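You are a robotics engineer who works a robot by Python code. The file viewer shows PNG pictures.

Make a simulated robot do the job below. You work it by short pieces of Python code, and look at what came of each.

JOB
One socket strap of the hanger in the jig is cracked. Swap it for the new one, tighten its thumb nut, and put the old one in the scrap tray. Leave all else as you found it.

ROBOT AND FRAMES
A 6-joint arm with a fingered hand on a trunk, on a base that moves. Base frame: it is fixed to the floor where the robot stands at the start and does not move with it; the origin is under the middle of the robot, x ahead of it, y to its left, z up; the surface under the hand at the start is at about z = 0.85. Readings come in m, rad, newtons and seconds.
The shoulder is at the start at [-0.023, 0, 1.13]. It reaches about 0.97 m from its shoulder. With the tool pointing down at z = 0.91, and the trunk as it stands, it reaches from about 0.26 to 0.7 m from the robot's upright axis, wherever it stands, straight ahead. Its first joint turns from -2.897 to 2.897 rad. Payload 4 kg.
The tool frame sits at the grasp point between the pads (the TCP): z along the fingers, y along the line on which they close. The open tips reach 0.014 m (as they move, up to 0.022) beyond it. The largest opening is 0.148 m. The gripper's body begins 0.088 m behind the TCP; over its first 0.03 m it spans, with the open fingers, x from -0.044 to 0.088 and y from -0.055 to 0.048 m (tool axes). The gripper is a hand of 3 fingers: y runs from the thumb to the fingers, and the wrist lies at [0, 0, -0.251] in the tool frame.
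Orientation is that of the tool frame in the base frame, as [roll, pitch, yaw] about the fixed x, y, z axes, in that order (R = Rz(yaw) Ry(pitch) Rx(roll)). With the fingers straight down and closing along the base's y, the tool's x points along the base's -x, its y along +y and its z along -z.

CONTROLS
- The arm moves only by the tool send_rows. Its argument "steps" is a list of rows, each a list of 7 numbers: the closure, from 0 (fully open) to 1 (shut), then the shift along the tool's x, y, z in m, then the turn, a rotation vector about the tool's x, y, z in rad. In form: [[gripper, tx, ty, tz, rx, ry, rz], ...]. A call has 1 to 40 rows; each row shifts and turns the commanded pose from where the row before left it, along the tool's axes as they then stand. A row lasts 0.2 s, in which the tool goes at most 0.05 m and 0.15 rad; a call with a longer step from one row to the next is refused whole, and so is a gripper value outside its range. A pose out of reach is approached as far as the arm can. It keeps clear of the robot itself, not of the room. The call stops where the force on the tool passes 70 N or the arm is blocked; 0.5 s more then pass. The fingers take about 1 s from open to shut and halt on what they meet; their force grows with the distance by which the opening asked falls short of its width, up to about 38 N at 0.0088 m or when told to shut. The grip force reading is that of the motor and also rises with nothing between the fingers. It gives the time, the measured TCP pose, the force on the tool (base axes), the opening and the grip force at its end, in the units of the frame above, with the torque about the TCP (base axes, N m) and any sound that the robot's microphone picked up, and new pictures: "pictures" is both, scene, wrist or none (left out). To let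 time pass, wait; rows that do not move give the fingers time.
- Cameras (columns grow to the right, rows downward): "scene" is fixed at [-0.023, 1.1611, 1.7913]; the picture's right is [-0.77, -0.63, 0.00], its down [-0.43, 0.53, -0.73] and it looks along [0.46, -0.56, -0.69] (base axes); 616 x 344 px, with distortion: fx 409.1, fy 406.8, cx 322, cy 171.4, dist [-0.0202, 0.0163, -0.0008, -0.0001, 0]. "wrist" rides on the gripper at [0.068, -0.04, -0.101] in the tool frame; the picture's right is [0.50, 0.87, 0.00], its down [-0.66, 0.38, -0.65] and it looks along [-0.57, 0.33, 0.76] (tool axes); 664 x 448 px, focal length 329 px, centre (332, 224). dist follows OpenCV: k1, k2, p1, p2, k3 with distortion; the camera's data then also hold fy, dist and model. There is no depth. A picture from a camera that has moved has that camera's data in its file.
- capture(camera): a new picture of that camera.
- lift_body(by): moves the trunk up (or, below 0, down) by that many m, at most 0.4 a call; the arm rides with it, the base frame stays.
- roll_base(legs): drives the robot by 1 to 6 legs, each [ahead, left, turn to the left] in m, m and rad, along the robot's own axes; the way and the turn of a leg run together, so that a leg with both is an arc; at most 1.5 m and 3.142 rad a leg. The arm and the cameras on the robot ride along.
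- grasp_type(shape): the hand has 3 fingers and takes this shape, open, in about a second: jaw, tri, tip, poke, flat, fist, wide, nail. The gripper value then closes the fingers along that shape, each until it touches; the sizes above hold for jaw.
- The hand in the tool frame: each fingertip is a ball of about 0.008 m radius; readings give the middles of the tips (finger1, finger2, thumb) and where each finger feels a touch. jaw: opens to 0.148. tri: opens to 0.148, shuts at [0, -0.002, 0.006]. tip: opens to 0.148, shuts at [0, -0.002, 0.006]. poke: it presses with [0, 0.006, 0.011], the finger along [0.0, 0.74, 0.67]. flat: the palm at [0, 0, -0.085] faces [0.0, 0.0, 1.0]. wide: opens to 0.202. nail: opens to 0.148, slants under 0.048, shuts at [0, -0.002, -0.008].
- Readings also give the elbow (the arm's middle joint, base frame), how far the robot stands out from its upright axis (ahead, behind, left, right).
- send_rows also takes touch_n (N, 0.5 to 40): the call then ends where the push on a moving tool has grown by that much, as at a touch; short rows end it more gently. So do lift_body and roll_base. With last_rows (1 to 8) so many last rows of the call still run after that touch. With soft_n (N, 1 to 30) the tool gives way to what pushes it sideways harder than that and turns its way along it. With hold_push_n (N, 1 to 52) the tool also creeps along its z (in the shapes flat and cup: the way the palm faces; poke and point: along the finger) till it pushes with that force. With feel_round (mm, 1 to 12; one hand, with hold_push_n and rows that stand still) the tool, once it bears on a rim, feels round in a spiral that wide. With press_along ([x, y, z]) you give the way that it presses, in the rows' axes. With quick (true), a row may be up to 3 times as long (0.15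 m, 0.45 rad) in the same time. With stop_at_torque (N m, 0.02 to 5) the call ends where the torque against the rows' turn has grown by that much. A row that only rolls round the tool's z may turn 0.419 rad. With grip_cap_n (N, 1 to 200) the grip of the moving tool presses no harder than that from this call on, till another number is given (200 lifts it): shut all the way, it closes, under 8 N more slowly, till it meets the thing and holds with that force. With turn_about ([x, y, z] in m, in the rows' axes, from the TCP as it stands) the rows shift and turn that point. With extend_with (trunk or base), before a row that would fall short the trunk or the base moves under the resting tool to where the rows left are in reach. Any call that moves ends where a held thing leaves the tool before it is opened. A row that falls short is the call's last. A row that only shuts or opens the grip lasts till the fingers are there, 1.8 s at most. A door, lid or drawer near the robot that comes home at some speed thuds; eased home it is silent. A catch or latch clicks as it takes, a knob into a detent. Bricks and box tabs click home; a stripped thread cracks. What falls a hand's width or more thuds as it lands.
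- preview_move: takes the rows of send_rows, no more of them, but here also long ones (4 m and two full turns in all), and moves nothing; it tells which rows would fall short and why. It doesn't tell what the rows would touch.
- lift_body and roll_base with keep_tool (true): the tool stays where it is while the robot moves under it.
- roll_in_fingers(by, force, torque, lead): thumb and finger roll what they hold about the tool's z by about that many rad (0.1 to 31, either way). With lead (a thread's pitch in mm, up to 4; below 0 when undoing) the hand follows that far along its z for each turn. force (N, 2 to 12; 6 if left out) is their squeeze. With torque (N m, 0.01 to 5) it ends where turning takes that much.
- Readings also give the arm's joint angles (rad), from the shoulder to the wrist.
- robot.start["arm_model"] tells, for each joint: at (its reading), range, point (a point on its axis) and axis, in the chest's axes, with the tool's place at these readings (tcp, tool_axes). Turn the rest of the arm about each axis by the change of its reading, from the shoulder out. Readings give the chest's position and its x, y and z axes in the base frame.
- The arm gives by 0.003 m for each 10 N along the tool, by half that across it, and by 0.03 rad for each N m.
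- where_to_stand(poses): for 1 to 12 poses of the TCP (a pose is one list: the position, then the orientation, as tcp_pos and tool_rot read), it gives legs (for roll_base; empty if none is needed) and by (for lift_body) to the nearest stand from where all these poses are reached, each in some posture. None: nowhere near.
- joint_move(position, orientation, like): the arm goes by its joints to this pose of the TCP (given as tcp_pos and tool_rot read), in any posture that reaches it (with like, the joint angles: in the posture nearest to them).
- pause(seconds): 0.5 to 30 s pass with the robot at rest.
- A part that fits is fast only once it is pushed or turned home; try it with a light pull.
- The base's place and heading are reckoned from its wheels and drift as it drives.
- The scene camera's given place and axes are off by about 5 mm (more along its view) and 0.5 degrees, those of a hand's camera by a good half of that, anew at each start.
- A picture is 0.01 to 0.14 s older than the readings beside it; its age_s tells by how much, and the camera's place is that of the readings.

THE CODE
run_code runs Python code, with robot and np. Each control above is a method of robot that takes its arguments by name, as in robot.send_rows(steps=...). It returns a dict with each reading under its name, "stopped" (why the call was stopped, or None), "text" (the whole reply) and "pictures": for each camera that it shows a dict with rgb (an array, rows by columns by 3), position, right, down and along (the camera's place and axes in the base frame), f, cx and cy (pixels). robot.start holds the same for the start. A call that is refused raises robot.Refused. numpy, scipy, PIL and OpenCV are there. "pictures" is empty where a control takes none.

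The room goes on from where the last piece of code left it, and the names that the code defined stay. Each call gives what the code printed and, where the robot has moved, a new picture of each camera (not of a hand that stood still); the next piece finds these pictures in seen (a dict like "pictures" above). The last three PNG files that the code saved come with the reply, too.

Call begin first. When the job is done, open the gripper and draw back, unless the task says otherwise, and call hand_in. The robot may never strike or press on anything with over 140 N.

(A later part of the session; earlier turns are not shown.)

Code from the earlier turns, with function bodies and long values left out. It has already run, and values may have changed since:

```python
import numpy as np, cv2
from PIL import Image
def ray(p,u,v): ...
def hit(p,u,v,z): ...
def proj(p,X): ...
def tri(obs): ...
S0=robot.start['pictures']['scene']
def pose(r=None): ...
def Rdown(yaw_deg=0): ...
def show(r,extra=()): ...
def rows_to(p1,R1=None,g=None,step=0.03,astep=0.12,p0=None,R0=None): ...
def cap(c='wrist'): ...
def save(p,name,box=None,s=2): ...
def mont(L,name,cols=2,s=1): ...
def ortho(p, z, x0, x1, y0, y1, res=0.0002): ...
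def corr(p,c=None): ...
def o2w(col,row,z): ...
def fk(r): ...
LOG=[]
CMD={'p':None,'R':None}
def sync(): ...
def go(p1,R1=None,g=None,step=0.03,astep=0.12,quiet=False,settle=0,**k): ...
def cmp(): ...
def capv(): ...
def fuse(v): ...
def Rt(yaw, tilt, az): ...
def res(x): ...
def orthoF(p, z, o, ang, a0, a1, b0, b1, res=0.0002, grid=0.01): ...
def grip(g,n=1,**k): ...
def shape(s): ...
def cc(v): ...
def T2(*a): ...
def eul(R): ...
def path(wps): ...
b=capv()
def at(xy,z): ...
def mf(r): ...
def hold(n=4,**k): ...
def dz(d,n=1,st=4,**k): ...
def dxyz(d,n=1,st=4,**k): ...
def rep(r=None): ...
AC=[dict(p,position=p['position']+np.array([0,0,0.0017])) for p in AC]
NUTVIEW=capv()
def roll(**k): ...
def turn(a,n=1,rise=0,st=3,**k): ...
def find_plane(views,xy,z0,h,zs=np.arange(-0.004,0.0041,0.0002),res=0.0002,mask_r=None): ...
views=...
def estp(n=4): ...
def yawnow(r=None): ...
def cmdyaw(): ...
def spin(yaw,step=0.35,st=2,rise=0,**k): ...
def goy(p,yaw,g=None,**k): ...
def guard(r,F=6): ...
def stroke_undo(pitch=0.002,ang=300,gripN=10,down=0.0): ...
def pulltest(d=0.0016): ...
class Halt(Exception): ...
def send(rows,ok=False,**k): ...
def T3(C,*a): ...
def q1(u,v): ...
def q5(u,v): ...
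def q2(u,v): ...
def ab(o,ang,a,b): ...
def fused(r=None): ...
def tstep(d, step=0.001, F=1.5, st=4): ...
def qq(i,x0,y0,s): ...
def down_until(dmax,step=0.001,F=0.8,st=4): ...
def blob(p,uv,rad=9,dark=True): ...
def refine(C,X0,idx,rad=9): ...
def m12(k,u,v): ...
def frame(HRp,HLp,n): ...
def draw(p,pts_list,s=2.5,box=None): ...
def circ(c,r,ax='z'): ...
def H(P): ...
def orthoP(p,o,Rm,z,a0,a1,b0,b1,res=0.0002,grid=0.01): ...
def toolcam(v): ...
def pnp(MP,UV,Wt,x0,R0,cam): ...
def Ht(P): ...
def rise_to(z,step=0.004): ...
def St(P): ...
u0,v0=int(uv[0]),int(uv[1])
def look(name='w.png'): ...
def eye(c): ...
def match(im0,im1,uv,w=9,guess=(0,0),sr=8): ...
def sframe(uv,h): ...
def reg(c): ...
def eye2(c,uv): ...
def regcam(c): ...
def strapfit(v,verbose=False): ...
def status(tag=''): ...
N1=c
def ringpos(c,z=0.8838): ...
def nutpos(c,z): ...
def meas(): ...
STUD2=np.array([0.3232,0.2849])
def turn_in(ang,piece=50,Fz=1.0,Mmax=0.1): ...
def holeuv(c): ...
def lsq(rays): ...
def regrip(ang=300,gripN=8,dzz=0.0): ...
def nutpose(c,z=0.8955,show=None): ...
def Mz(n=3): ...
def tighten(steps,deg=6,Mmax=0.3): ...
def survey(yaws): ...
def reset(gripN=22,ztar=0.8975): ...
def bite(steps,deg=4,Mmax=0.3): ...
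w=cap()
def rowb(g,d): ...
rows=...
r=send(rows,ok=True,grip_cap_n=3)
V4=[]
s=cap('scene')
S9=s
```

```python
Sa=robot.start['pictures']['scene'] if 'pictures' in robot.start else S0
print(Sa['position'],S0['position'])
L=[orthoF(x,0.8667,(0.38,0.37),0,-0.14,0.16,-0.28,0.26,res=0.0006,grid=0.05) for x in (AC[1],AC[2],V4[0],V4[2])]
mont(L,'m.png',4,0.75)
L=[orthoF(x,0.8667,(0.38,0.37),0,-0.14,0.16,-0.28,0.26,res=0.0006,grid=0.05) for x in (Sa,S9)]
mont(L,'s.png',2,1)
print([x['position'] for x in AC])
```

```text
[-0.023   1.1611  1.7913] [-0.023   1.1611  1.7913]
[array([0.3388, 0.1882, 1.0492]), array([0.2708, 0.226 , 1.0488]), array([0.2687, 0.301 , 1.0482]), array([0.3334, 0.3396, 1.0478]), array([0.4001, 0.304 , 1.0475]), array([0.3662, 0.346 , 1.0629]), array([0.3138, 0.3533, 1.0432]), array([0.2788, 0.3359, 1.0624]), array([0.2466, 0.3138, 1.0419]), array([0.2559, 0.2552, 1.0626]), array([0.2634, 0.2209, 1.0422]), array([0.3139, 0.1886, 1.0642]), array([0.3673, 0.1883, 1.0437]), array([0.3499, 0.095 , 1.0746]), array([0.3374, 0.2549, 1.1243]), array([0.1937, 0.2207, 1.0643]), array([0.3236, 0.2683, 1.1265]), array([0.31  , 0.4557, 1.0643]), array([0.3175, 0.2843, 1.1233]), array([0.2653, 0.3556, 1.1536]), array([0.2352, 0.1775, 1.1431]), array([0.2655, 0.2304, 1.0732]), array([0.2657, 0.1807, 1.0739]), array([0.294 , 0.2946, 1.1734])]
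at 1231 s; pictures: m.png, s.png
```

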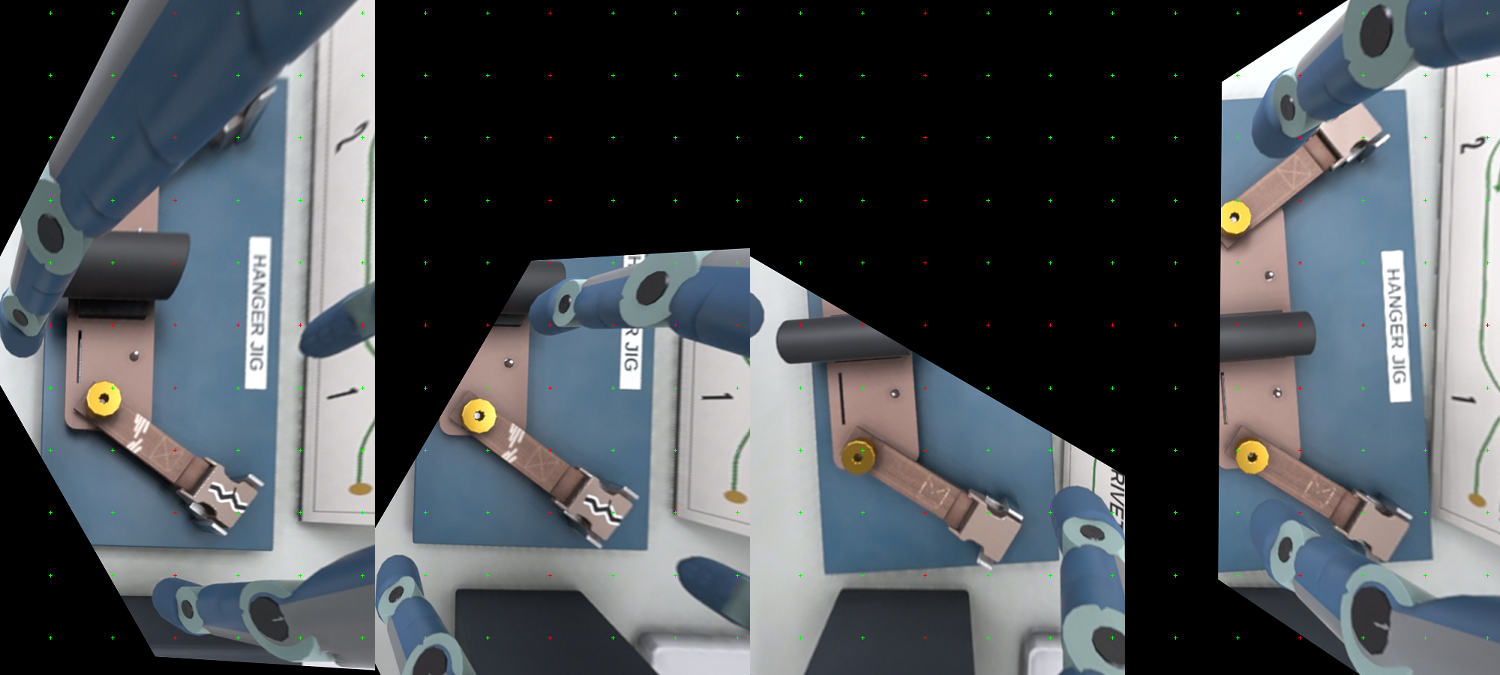

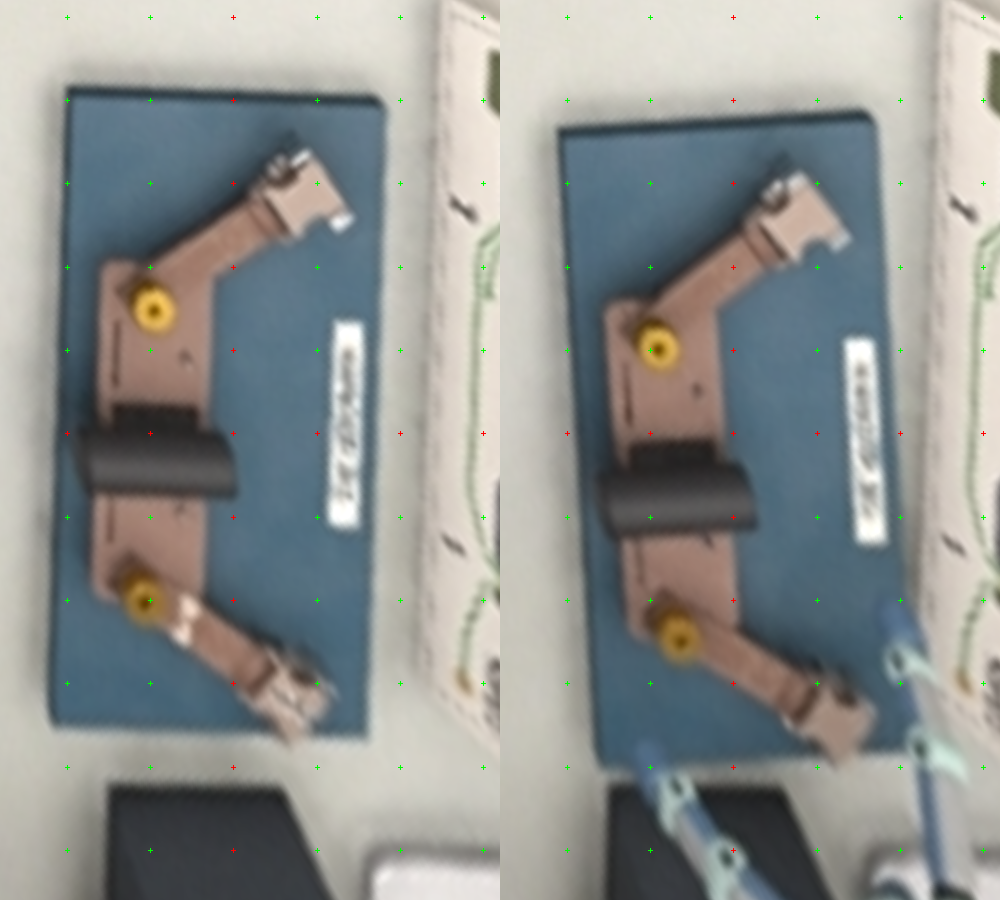

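```python
def findnut(c,xy,z=0.8953):
    im=orthoF(c,z,xy,0,-0.02,0.02,-0.02,0.02,res=0.0001,grid=0).astype(np.float32)
    yel=cv2.GaussianBlur(((im[...,0]+im[...,1])/2-im[...,2])/(im.sum(2)/3+20),(0,0),2)
    br=cv2.GaussianBlur(im[...,0]+im[...,1]-2*im[...,2],(0,0),2)
    k=np.zeros((281,281),np.float32);yy,xx=np.mgrid[-140:141,-140:141];rr=np.hypot(xx,yy)
    k[(rr>40)&(rr<112)]=1/((rr>40)&(rr<112)).sum();k[rr<28]=-0.7/(rr<28).sum();k[(rr>122)&(rr<140)]=-0.5/((rr>122)&(rr<140)).sum()
    S=cv2.filter2D(br,-1,k,borderType=cv2.BORDER_CONSTANT);j,i=np.unravel_index(S.argmax(),S.shape)
    return np.array([xy[0]-0.02+i*0.0001,xy[1]+0.02-j*0.0001,z])
def flats(c,P):
    res=0.00005;im=orthoF(c,P[2],P[:2],0,-0.016,0.016,-0.016,0.016,res=res,grid=0)
    g=cv2.GaussianBlur(im.astype(np.float32),(0,0),2)
    gx=cv2.Sobel(g,cv2.CV_32F,1,0);gy=cv2.Sobel(g,cv2.CV_32F,0,1)
    yy,xx=np.mgrid[:g.shape[0],:g.shape[1]];rr=np.hypot(xx-320,yy-320)*res;m=(rr>0.0103)&(rr<0.0128)
    Z=(gx[...,0]-1j*gy[...,0])+(gx[...,1]-1j*gy[...,1]);W=np.abs(Z)
    h=(W*np.exp(12j*np.angle(Z)))[m].sum()/W[m].sum();return (np.degrees(np.angle(h))/12)%30,abs(h),im
N2=findnut(V4[0],(0.335,0.275))[:2];print(N2)
grip(0.76,1)
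go([N2[0],N2[1],0.97],Rdown(30),quiet=True);go([N2[0],N2[1],0.925],Rdown(30),quiet=True,step=0.015,settle=3)
V5=[];rays=[];ims=[]
for y in(60,-30,-120,-190):
    spin(y,st=4);c=cc(capv());V5.append(c);P=findnut(c,N2);an,q,im=flats(c,P);print(y,c['tp'],P,round(an,1),round(q,2))
    rays.append((np.array(c['position']),(P-c['position'])/np.linalg.norm(P-c['position'])))
print('nut top',lsq(rays))
mont([x['rgb'] for x in V5],'m.png',2,1)
mont([orthoF(x,0.8772,N2,0,-0.03,0.05,-0.025,0.075,res=0.0002) for x in V5[1:]]+[orthoF(N1,0.8772,STUD2,0,-0.03,0.05,-0.025,0.075,res=0.0002)],'o.png',4,1)
```

```text
[0.3355 0.2767]
60 [0.3385 0.2726 0.9259] [0.3349 0.2757 0.8953] 22.3 0.31
-30 [0.3381 0.2739 0.9262] [0.3348 0.2761 0.8953] 22.2 0.31
-120 [0.3395 0.2735 0.9261] [0.3348 0.2765 0.8953] 21.8 0.27
-190 [0.3398 0.2745 0.9271] [0.3351 0.277  0.8953] 20.7 0.34
nut top [0.3349 0.2763 0.8947]
at 1243 s; pictures: scene, wrist, m.png, o.png
```

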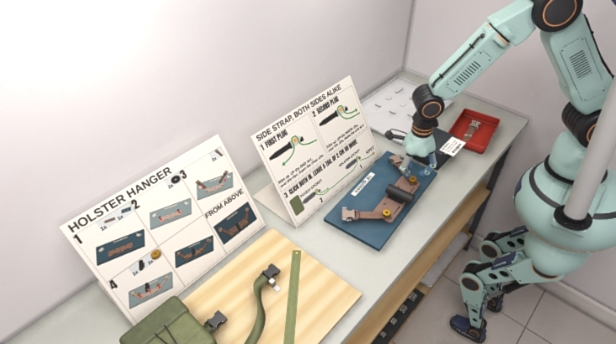

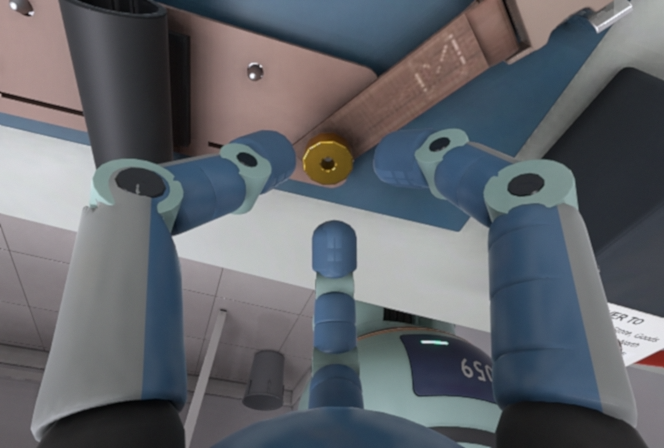

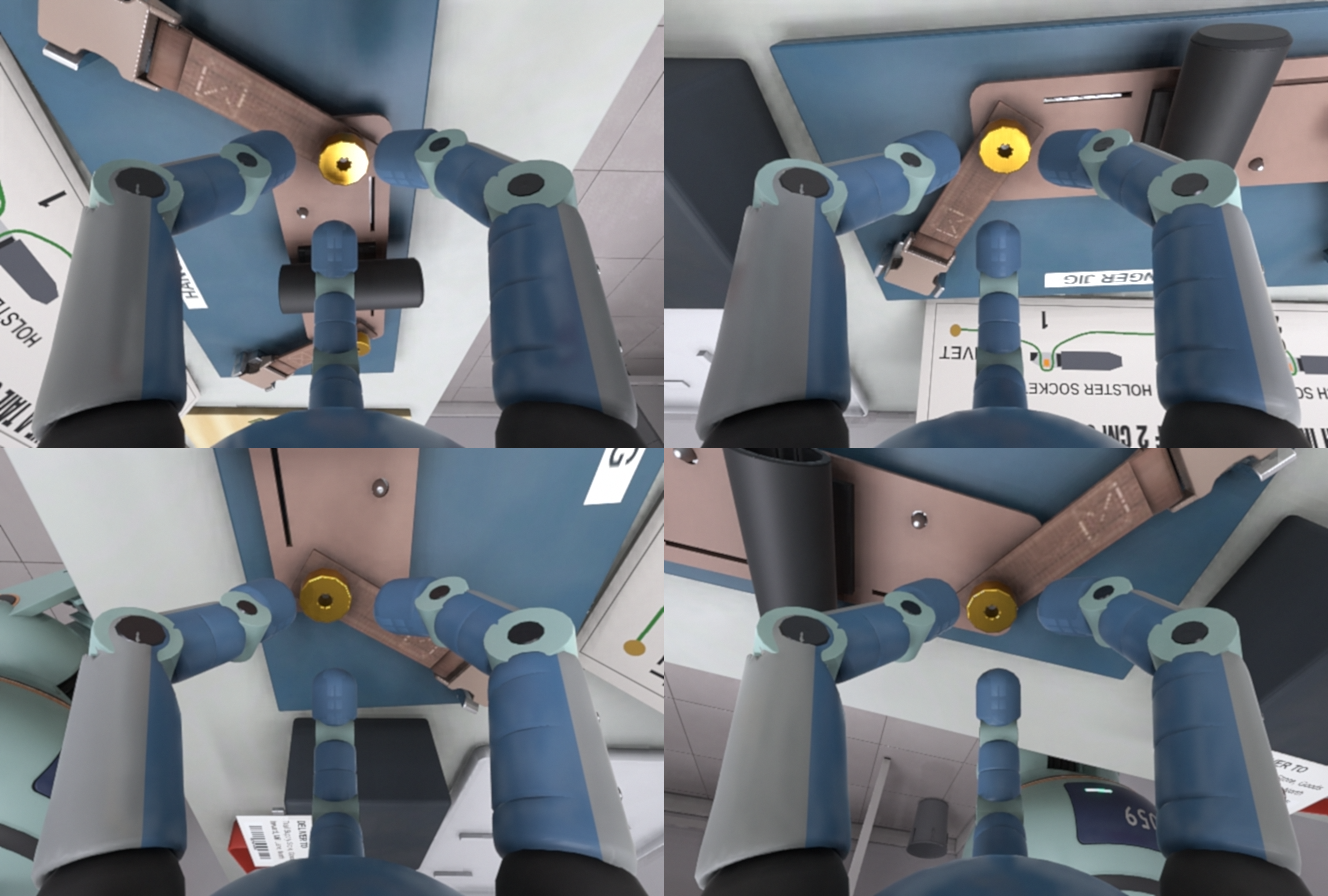

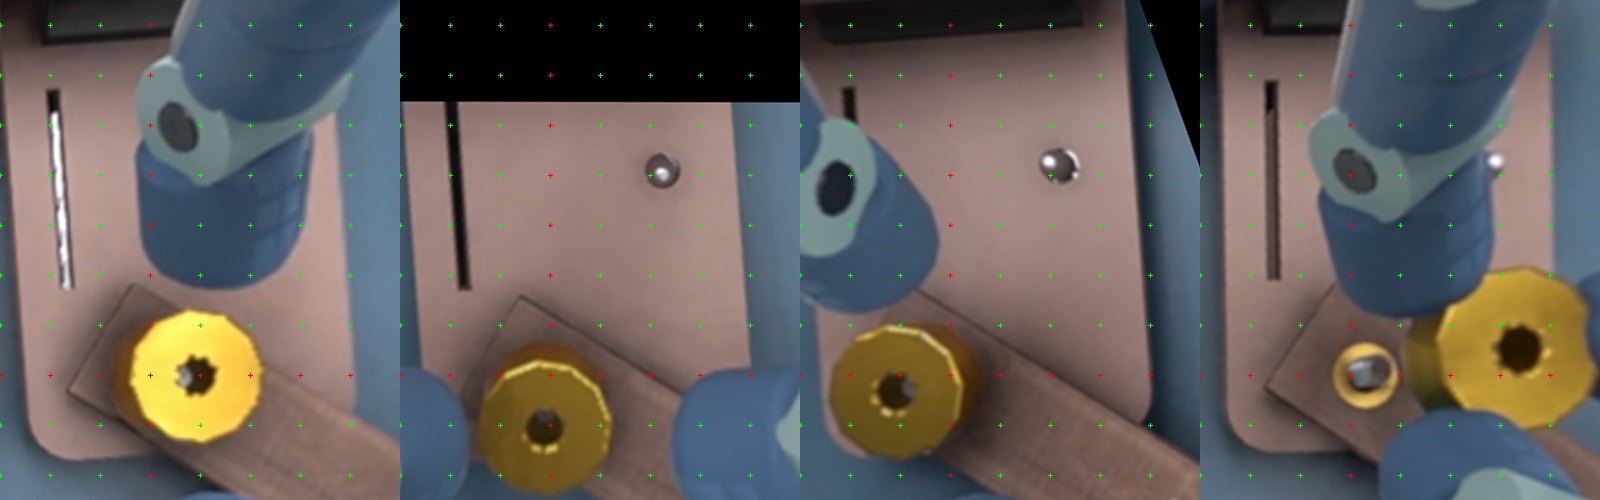

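```python
N2=np.array([0.3349,0.2763])
spin(-98.2,st=2);grip(0.78,1)
def goto_meas(xy,z,n=3,st=4):
    p=cc(capv())['tp'];dxyz(np.r_[xy,z]-p,n,st=st)
goto_meas(N2,0.912);print(cc(capv())['tp'])
goto_meas(N2,0.9005,4);c=cc(capv());print(c['tp'],findnut(c,N2,0.8951));rep()
grip(0.8,2)
P,T,an,c=survey([-188,-8,-98.2])
```

```text
[0.3336 0.2757 0.9117]
[0.3351 0.2768 0.9   ] [0.3348 0.2762 0.8951]
None tcp [0.3352, 0.2761, 0.8999] fk [0.335  0.2765 0.9006] cmd [0.3319 0.2792 0.8985] F [ 0.3   0.15 -0.13] M [0.03, 0.01, 0.0] gap 0.032 0.2 touch None []
-188 [0.3347 0.2759 0.8999] [0.3353 0.2767 0.8955] 21.3 0.4 [0.04 0.1  0.09] None
-8 [0.3352 0.2763 0.8993] [0.3345 0.2755 0.8955] 21.6 0.36 [-0.03 -0.1  -0.06] None
-98.2 [0.3347 0.2767 0.8992] [0.3345 0.2763 0.8955] 20.7 0.43 [-0.04  0.06 -0.02] None
nut [0.3348 0.276  0.8947] hand [0.3349 0.2763 0.8995] flats 21.194704
at 1255 s; pictures: scene, wrist
```

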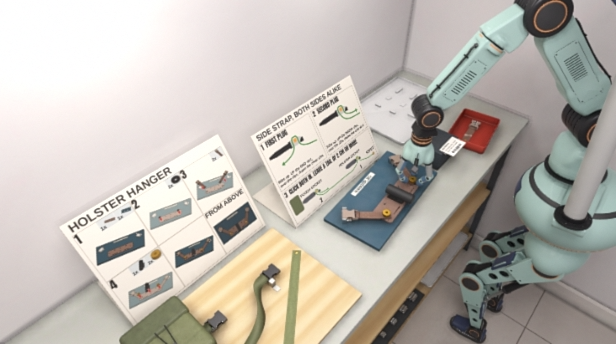

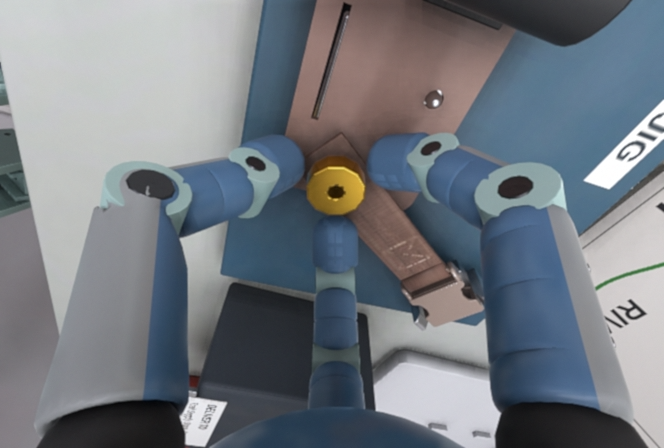

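```python
r=dz(-0.0022,2,st=6);rep();print(cc(capv())['tp'])
grip(1.0,1,grip_cap_n=5);r=hold(5,grip_cap_n=10);rep()
for i in range(3):
    if mf(r)[2]>2:break
    r=dz(-0.0007,1,st=6);rep()
print(r['fingertips'],cc(capv())['tp'])
```

```text
None tcp [0.3342, 0.2771, 0.8977] fk [0.3349 0.2764 0.8984] cmd [0.3319 0.2792 0.8963] F [ 0.35 -0.02  1.01] M [0.0, -0.02, 0.01] gap 0.0298 0.0 touch [None, [-0.0169, 0.0137, 0.0152], None] []
[0.3343 0.2772 0.8973]
None tcp [0.3343, 0.2771, 0.8972] fk [0.3344 0.2763 0.8975] cmd [0.3319 0.2792 0.8963] F [-0.03 -0.21 -0.18] M [0.05, 0.0, -0.04] gap 0.0197 9.5 touch [[0.01, 0.0047, 0.0056], [-0.0112, 0.0064, 0.0052], [0.0013, -0.0108, 0.0052]] []
None tcp [0.3352, 0.2755, 0.8976] fk [0.3348 0.2764 0.8976] cmd [0.3319 0.2792 0.8956] F [ 0.06 -0.11  2.24] M [-0.02, -0.03, 0.0] gap 0.0197 10.0 touch [[0.0101, 0.0055, 0.0062], [-0.0106, 0.0071, 0.0071], [0.0011, -0.0107, 0.0056]] []
[[0.0154, 0.0077, 0.0066], [-0.0152, 0.0096, 0.0047], [0.0001, -0.0159, 0.005]] [0.3353 0.2763 0.897 ]
at 1261 s; pictures: scene, wrist
```

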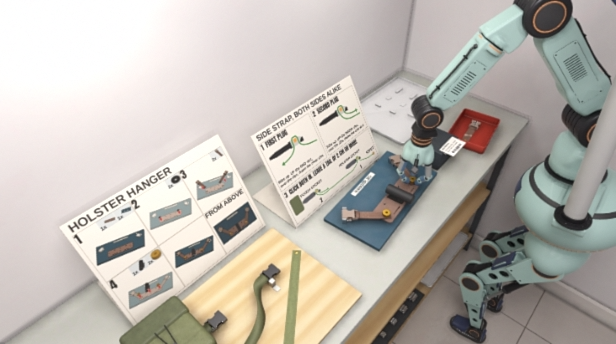

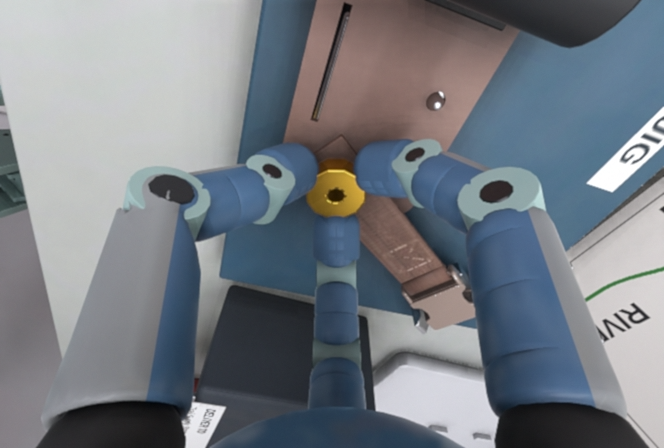

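```python
def escape():
    send([rowb(1.0,[0,0,0.008])]*3+[rowb(1.0,[0,0,0])]*3,ok=True,grip_cap_n=2);print('escaped');rep()
def check(r):
    tz=[None if t is None else round(t[2]*1000,1) for t in (r.get('touch') or [])]
    if r['finger_gap']<0.016 or (len(tz)<3): escape();return None
    if r['stopped'] or np.linalg.norm(mf(r)[:2])>6.5 or None in tz or min(tz)<3.8 or r['finger_gap']<0.018:
        print('let go',tz);rep(r);letgo();return None
    return tz
def letgo():
    r=hold(2,grip_cap_n=6,ok=True)
    if r['finger_gap']<0.016: escape();return
    grip(0.8,3,ok=True);rep()
def bite2(steps,deg=3.5,Mmax=0.295,gripN=30):
    r=hold(8,grip_cap_n=gripN);rep()
    if check(r) is None:return False
    hi=0
    for i in range(steps):
        down=float(np.clip((3.5-mf(r)[2])*0.00015,-0.0002,0.0005))
        r=turn(np.radians(deg),1,rise=-down,st=2,ok=True,touch_n=7)
        tz=check(r)
        if tz is None:return False
        m=r['moment'][2];c=cc(capv());P,an,q=nutpose(c,0.8948)
        print('yaw',round(yawnow(),1),'Mz',m,'F',mf(r),'nut',round(an,1),round(q,2),'gap',r['finger_gap'],r['grasp_force'],tz,'z',round(c['tp'][2],4),'off',((P-c['tp'])[:2]*1000).round(1),[(k,r[k]) for k in r if 'sound' in k or 'heard' in k])
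        hi+=m>Mmax
        if hi>=2 or m>0.36:break
    letgo();return True
ok=bite2(8)
c=cc(capv());print(c['tp'],nutpose(c,0.8948))
```

```text
None tcp [0.3336, 0.2765, 0.8964] fk [0.3338 0.2761 0.8966] cmd [0.3319 0.2792 0.8956] F [-0.95 -0.33  0.44] M [0.07, -0.06, -0.01] gap 0.0205 29.8 touch [[0.01, 0.0073, 0.0067], [-0.0095, 0.0044, 0.0044], [0.0009, -0.0099, 0.0038]] []
yaw -101.8 Mz -0.03 F [-3.31 -2.14  0.5 ] nut 20.8 0.33 gap 0.0204 29.7 [8.0, 4.4, 3.8] z 0.8964 off [0.7 0. ] []
yaw -105.4 Mz 0.01 F [-4.54 -2.96  2.85] nut 20.6 0.28 gap 0.0205 30.3 [9.4, 4.2, 4.2] z 0.8961 off [0.8 0.6] []
yaw -108.4 Mz 0.02 F [-4.17 -3.05  2.57] nut 20.2 0.26 gap 0.0204 30.1 [9.5, 4.6, 4.3] z 0.8963 off [1.2 0.9] []
let go [10.4, 4.2, 4.8]
None tcp [0.3346, 0.2756, 0.8967] fk [0.3337 0.2753 0.8961] cmd [0.3319 0.2792 0.8945] F [-6.47 -2.61  4.62] M [0.23, -0.28, 0.1] gap 0.0204 30.2 touch [[0.0142, 0.0067, 0.0104], [-0.0067, 0.0069, 0.0042], [0.0016, -0.0109, 0.0048]] []
None tcp [0.3333, 0.2768, 0.8962] fk [0.3341 0.2765 0.8975] cmd [0.3319 0.2792 0.8945] F [-0.87  0.47  0.56] M [-0.05, 0.0, -0.01] gap 0.0281 0.0 touch [None, [-0.0142, 0.0156, 0.0155], None] []
[0.3339 0.2767 0.8966] (array([0.3347, 0.2764, 0.8948]), np.float32(21.048046), np.float32(0.31983036))
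at 1269 s; pictures: scene, wrist
```

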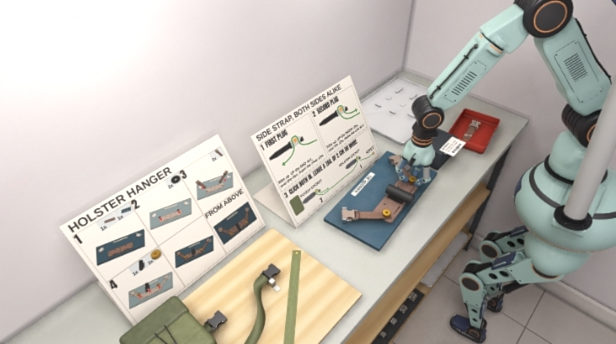

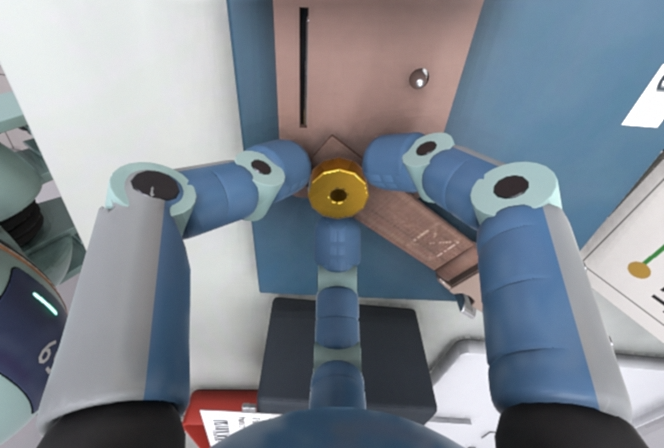

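```python
r=dxyz([0.0006,-0.0002,0.0014],1,st=2);spin(-101,st=5);c=cc(capv());print(c['tp'],nutpose(c,0.8948));rep()
def bite2(steps,deg=3.5,Mmax=0.295,gripN=30,Fz=1.5):
    r=hold(8,grip_cap_n=gripN);rep()
    if check(r) is None:return False
    hi=0
    for i in range(steps):
        down=float(np.clip((Fz-mf(r)[2])*0.00015,-0.0002,0.0003))
        r=turn(np.radians(deg),1,rise=-down,st=2,ok=True,touch_n=7)
        tz=check(r)
        if tz is None:return False
        m=r['moment'][2];c=cc(capv());P,an,q=nutpose(c,0.8948)
        print('yaw',round(yawnow(),1),'Mz',m,'F',mf(r),'nut',round(an,1),round(q,2),'gap',r['finger_gap'],r['grasp_force'],tz,'z',round(c['tp'][2],4),'off',((P-c['tp'])[:2]*1000).round(1),[(k,r[k]) for k in r if 'sound' in k or 'heard' in k])
        hi+=m>Mmax
        if hi>=2 or m>0.36:break
    letgo();return True
grip(1.0,1,grip_cap_n=5);r=hold(5,grip_cap_n=10);rep();print(r['fingertips'])
```

```text
[0.3357 0.2769 0.8978] (array([0.3351, 0.2764, 0.8948]), np.float32(21.041374), np.float32(0.42884618))
None tcp [0.3356, 0.2767, 0.8971] fk [0.3359 0.2762 0.8985] cmd [0.3325 0.279  0.8959] F [0.07 0.01 0.27] M [-0.01, 0.03, 0.05] gap 0.0303 0.1 touch None []
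None tcp [0.3356, 0.2767, 0.8968] fk [0.3357 0.2761 0.898 ] cmd [0.3325 0.279  0.8959] F [-0.31 -0.17  0.35] M [-0.02, 0.0, 0.03] gap 0.021 10.1 touch [[0.0099, 0.0055, 0.0048], [-0.0097, 0.0066, 0.0055], [0.0016, -0.0123, 0.0053]] []
[[0.0146, 0.008, 0.0056], [-0.0153, 0.0073, 0.005], [0.0006, -0.0165, 0.0045]]
at 1273 s; pictures: scene, wrist
```

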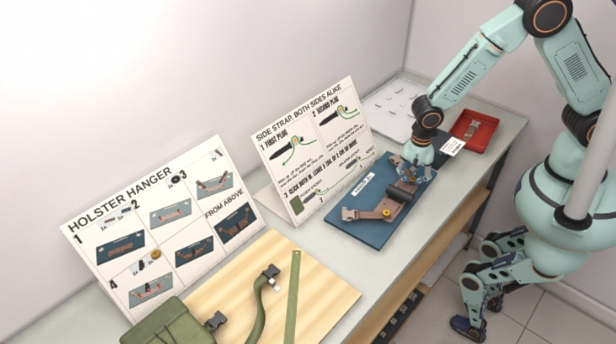

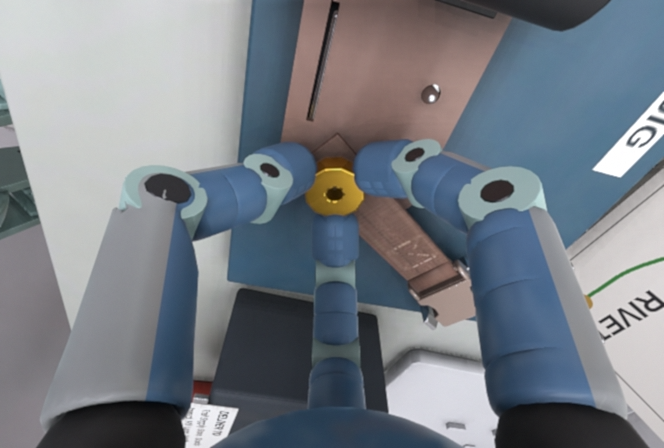

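```python
ok=bite2(8)
c=cc(capv());print(c['tp'],nutpose(c,0.8948))
```

```text
None tcp [0.3353, 0.2766, 0.8968] fk [0.3355 0.2757 0.8981] cmd [0.3325 0.279  0.8959] F [-1.13 -0.55 -0.29] M [0.02, -0.03, -0.05] gap 0.021 29.8 touch [[0.0097, 0.0058, 0.0049], [-0.0091, 0.006, 0.0044], [0.0005, -0.011, 0.0034]] []
let go [4.9, 4.4, 3.4]
None tcp [0.3353, 0.2766, 0.8968] fk [0.3355 0.2757 0.8981] cmd [0.3325 0.279  0.8959] F [-1.13 -0.55 -0.29] M [0.02, -0.03, -0.05] gap 0.021 29.8 touch [[0.0097, 0.0058, 0.0049], [-0.0091, 0.006, 0.0044], [0.0005, -0.011, 0.0034]] []
None tcp [0.3356, 0.2768, 0.8971] fk [0.3359 0.2762 0.8985] cmd [0.3325 0.279  0.8959] F [-0.13 -0.15 -0.3 ] M [-0.04, 0.0, -0.01] gap 0.0305 0.1 touch None []
[0.3357 0.2769 0.8978] (array([0.3351, 0.277 , 0.8948]), np.float32(20.973995), np.float32(0.43987736))
at 1277 s; pictures: scene, wrist
```

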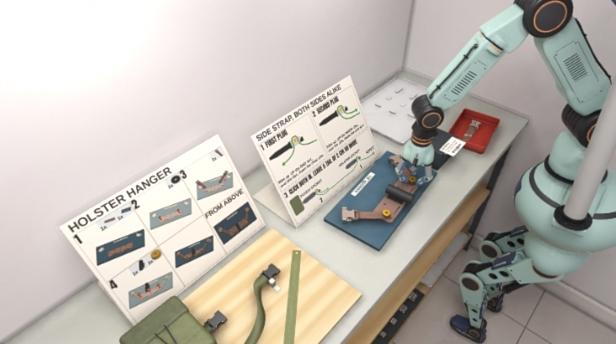

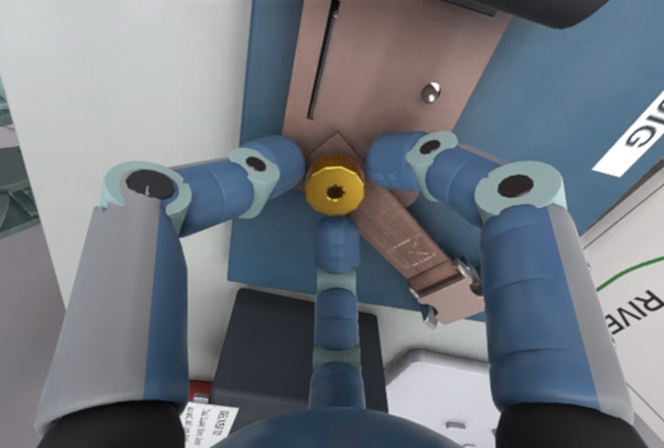

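```python
def check(r):
    tz=[None if t is None else round(t[2]*1000,1) for t in (r.get('touch') or [])]
    if r['finger_gap']<0.016 or (len(tz)<3): escape();return None
    top=((r['tcp_pos'][2]+fk(r)[0][2]-0.0005)/2-0.8948)*1000
    if r['stopped'] or np.linalg.norm(mf(r)[:2])>8 or None in tz or min(tz)<max(top+1.1,3.0) or r['finger_gap']<0.018:
        print('let go',tz,top);rep(r);letgo();return None
    return tz
r=dxyz([-0.0003,0,-0.0005],1,st=5);rep()
grip(1.0,1,grip_cap_n=5);r=hold(5,grip_cap_n=12);r=dz(-0.0005,1,st=5);rep()
ok=bite2(9,Fz=1.5)
c=cc(capv());print(c['tp'],nutpose(c,0.8948))
```

```text
None tcp [0.3366, 0.2758, 0.8979] fk [0.3367 0.2755 0.898 ] cmd [0.3322 0.279  0.8954] F [ 0.02 -0.02  1.31] M [-0.04, -0.04, 0.0] gap 0.0301 0.1 touch [None, [-0.0155, 0.0143, 0.0147], None] []
None tcp [0.3357, 0.2759, 0.8979] fk [0.3358 0.2751 0.8976] cmd [0.3322 0.279  0.8949] F [-0.07 -0.31  2.46] M [-0.02, -0.03, 0.0] gap 0.0202 12.0 touch [[0.0095, 0.0072, 0.006], [-0.0087, 0.0058, 0.006], [0.001, -0.0136, 0.0057]] []
None tcp [0.3352, 0.2758, 0.8976] fk [0.3354 0.2751 0.897 ] cmd [0.3322 0.279  0.8949] F [-1.65 -0.46  2.05] M [0.13, -0.1, 0.03] gap 0.0202 29.7 touch [[0.0112, 0.0096, 0.01], [-0.0087, 0.0059, 0.0052], [0.0005, -0.0121, 0.005]] []
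yaw -104.3 Mz 0.1 F [-1.29 -1.06  2.81] nut 20.5 0.33 gap 0.0202 29.7 [10.6, 4.9, 4.8] z 0.8966 off [-0.3  1.3] []
yaw -107.8 Mz 0.16 F [-1.72 -1.87  0.61] nut 20.4 0.27 gap 0.0202 30.2 [11.7, 5.0, 4.9] z 0.897 off [0.1 1.7] []
yaw -111.1 Mz 0.22 F [-2.39 -3.44  1.24] nut 19.7 0.3 gap 0.0201 29.8 [12.4, 5.1, 5.3] z 0.8971 off [0.5 1.6] []
yaw -114.3 Mz 0.36 F [-4.68 -4.16  2.98] nut 20.1 0.23 gap 0.0202 30.2 [12.5, 5.7, 5.3] z 0.8971 off [0.6 1.4] []
yaw -117.5 Mz 0.45 F [-5.01 -3.82  2.35] nut 19.3 0.21 gap 0.0202 30.3 [13.9, 4.8, 4.7] z 0.8974 off [0.8 0.9] []
None tcp [0.3351, 0.2755, 0.8955] fk [0.3361 0.2774 0.8966] cmd [0.3322 0.279  0.8952] F [-0.5   0.38  1.45] M [-0.03, 0.0, -0.03] gap 0.0297 0.0 touch None []
[0.3356 0.2759 0.8955] (array([0.3343, 0.2772, 0.8948]), np.float32(19.554815), np.float32(0.31130672))
at 1291 s; pictures: scene, wrist
```

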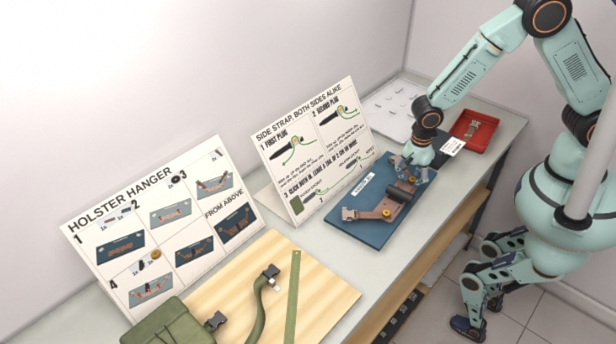

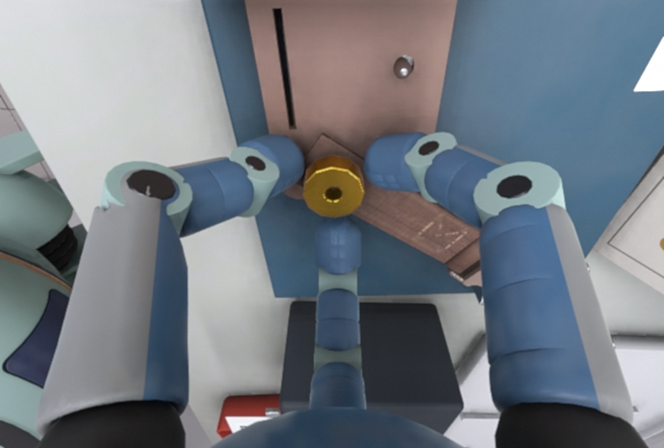

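```python
rise_to(0.925,step=0.004);rep()
def star(c,P):
    res=0.00005;im=orthoF(c,P[2],P[:2],0,-0.016,0.016,-0.016,0.016,res=res,grid=0)
    g=im.astype(np.float32)[...,:2].sum(2);yy,xx=np.mgrid[:640,:640];rr=np.hypot(xx-319.5,yy-319.5)*res;a_=np.arctan2(-(yy-319.5),xx-319.5)
    m=(rr>0.0029)&(rr<0.0038);h=-(g[m]*np.exp(8j*a_[m])).mean()/g[m].mean()
    return (np.degrees(np.angle(h))/8)%45,abs(h)
ims=[]
for nm,c in [('AC1',AC[1]),('AC2',AC[2]),('AC8',AC[8]),('b',b),('NV',NUTVIEW)]+[('v%d'%i,x) for i,x in enumerate(views)]+[('now%d'%i,x) for i,x in enumerate(V5[:2])]:
    try:
        if 'tp' not in c and 'r' in c: c=cc(c)
    except Exception as e: pass
    xy=N2 if nm.startswith('now') else (0.3247,0.2854) if nm.startswith('v') else (0.316,0.298)
    P=findnut(c,xy,0.8951);an,q,im=flats(c,P);print(nm,P,round(an,1),round(q,2),np.round(star(c,P),2));ims.append(cv2.resize(im,None,fx=0.45,fy=0.45,interpolation=cv2.INTER_AREA))
mont(ims,'m.png',5,1)
```

```text
None tcp [0.3361, 0.2763, 0.927] fk [0.336  0.2786 0.9265] cmd [0.3322 0.279  0.925 ] F [-0.12  0.15 -0.29] M [0.0, -0.03, 0.0] gap 0.0299 0.0 touch None []
AC1 [0.3149 0.2981 0.8951] 13.4 0.37 [41.22  0.06]
AC2 [0.3144 0.2981 0.8951] 13.2 0.32 [41.38  0.07]
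AC8 [0.3145 0.2982 0.8951] 13.3 0.44 [41.09  0.06]
b [0.3143 0.2981 0.8951] 13.1 0.43 [42.13  0.08]
NV [0.3155 0.298  0.8951] 13.7 0.26 [42.76  0.08]
v0 [0.3247 0.2848 0.8951] 15.5 0.23 [32.85  0.01]
v1 [0.3245 0.2848 0.8951] 17.1 0.28 [13.67  0.06]
v2 [0.3249 0.2847 0.8951] 16.0 0.3 [15.15  0.05]
now0 [0.3349 0.2758 0.8951] 22.3 0.31 [18.08  0.05]
now1 [0.3349 0.2761 0.8951] 22.2 0.31 [19.54  0.08]
at 1293 s; pictures: scene, wrist, m.png
```

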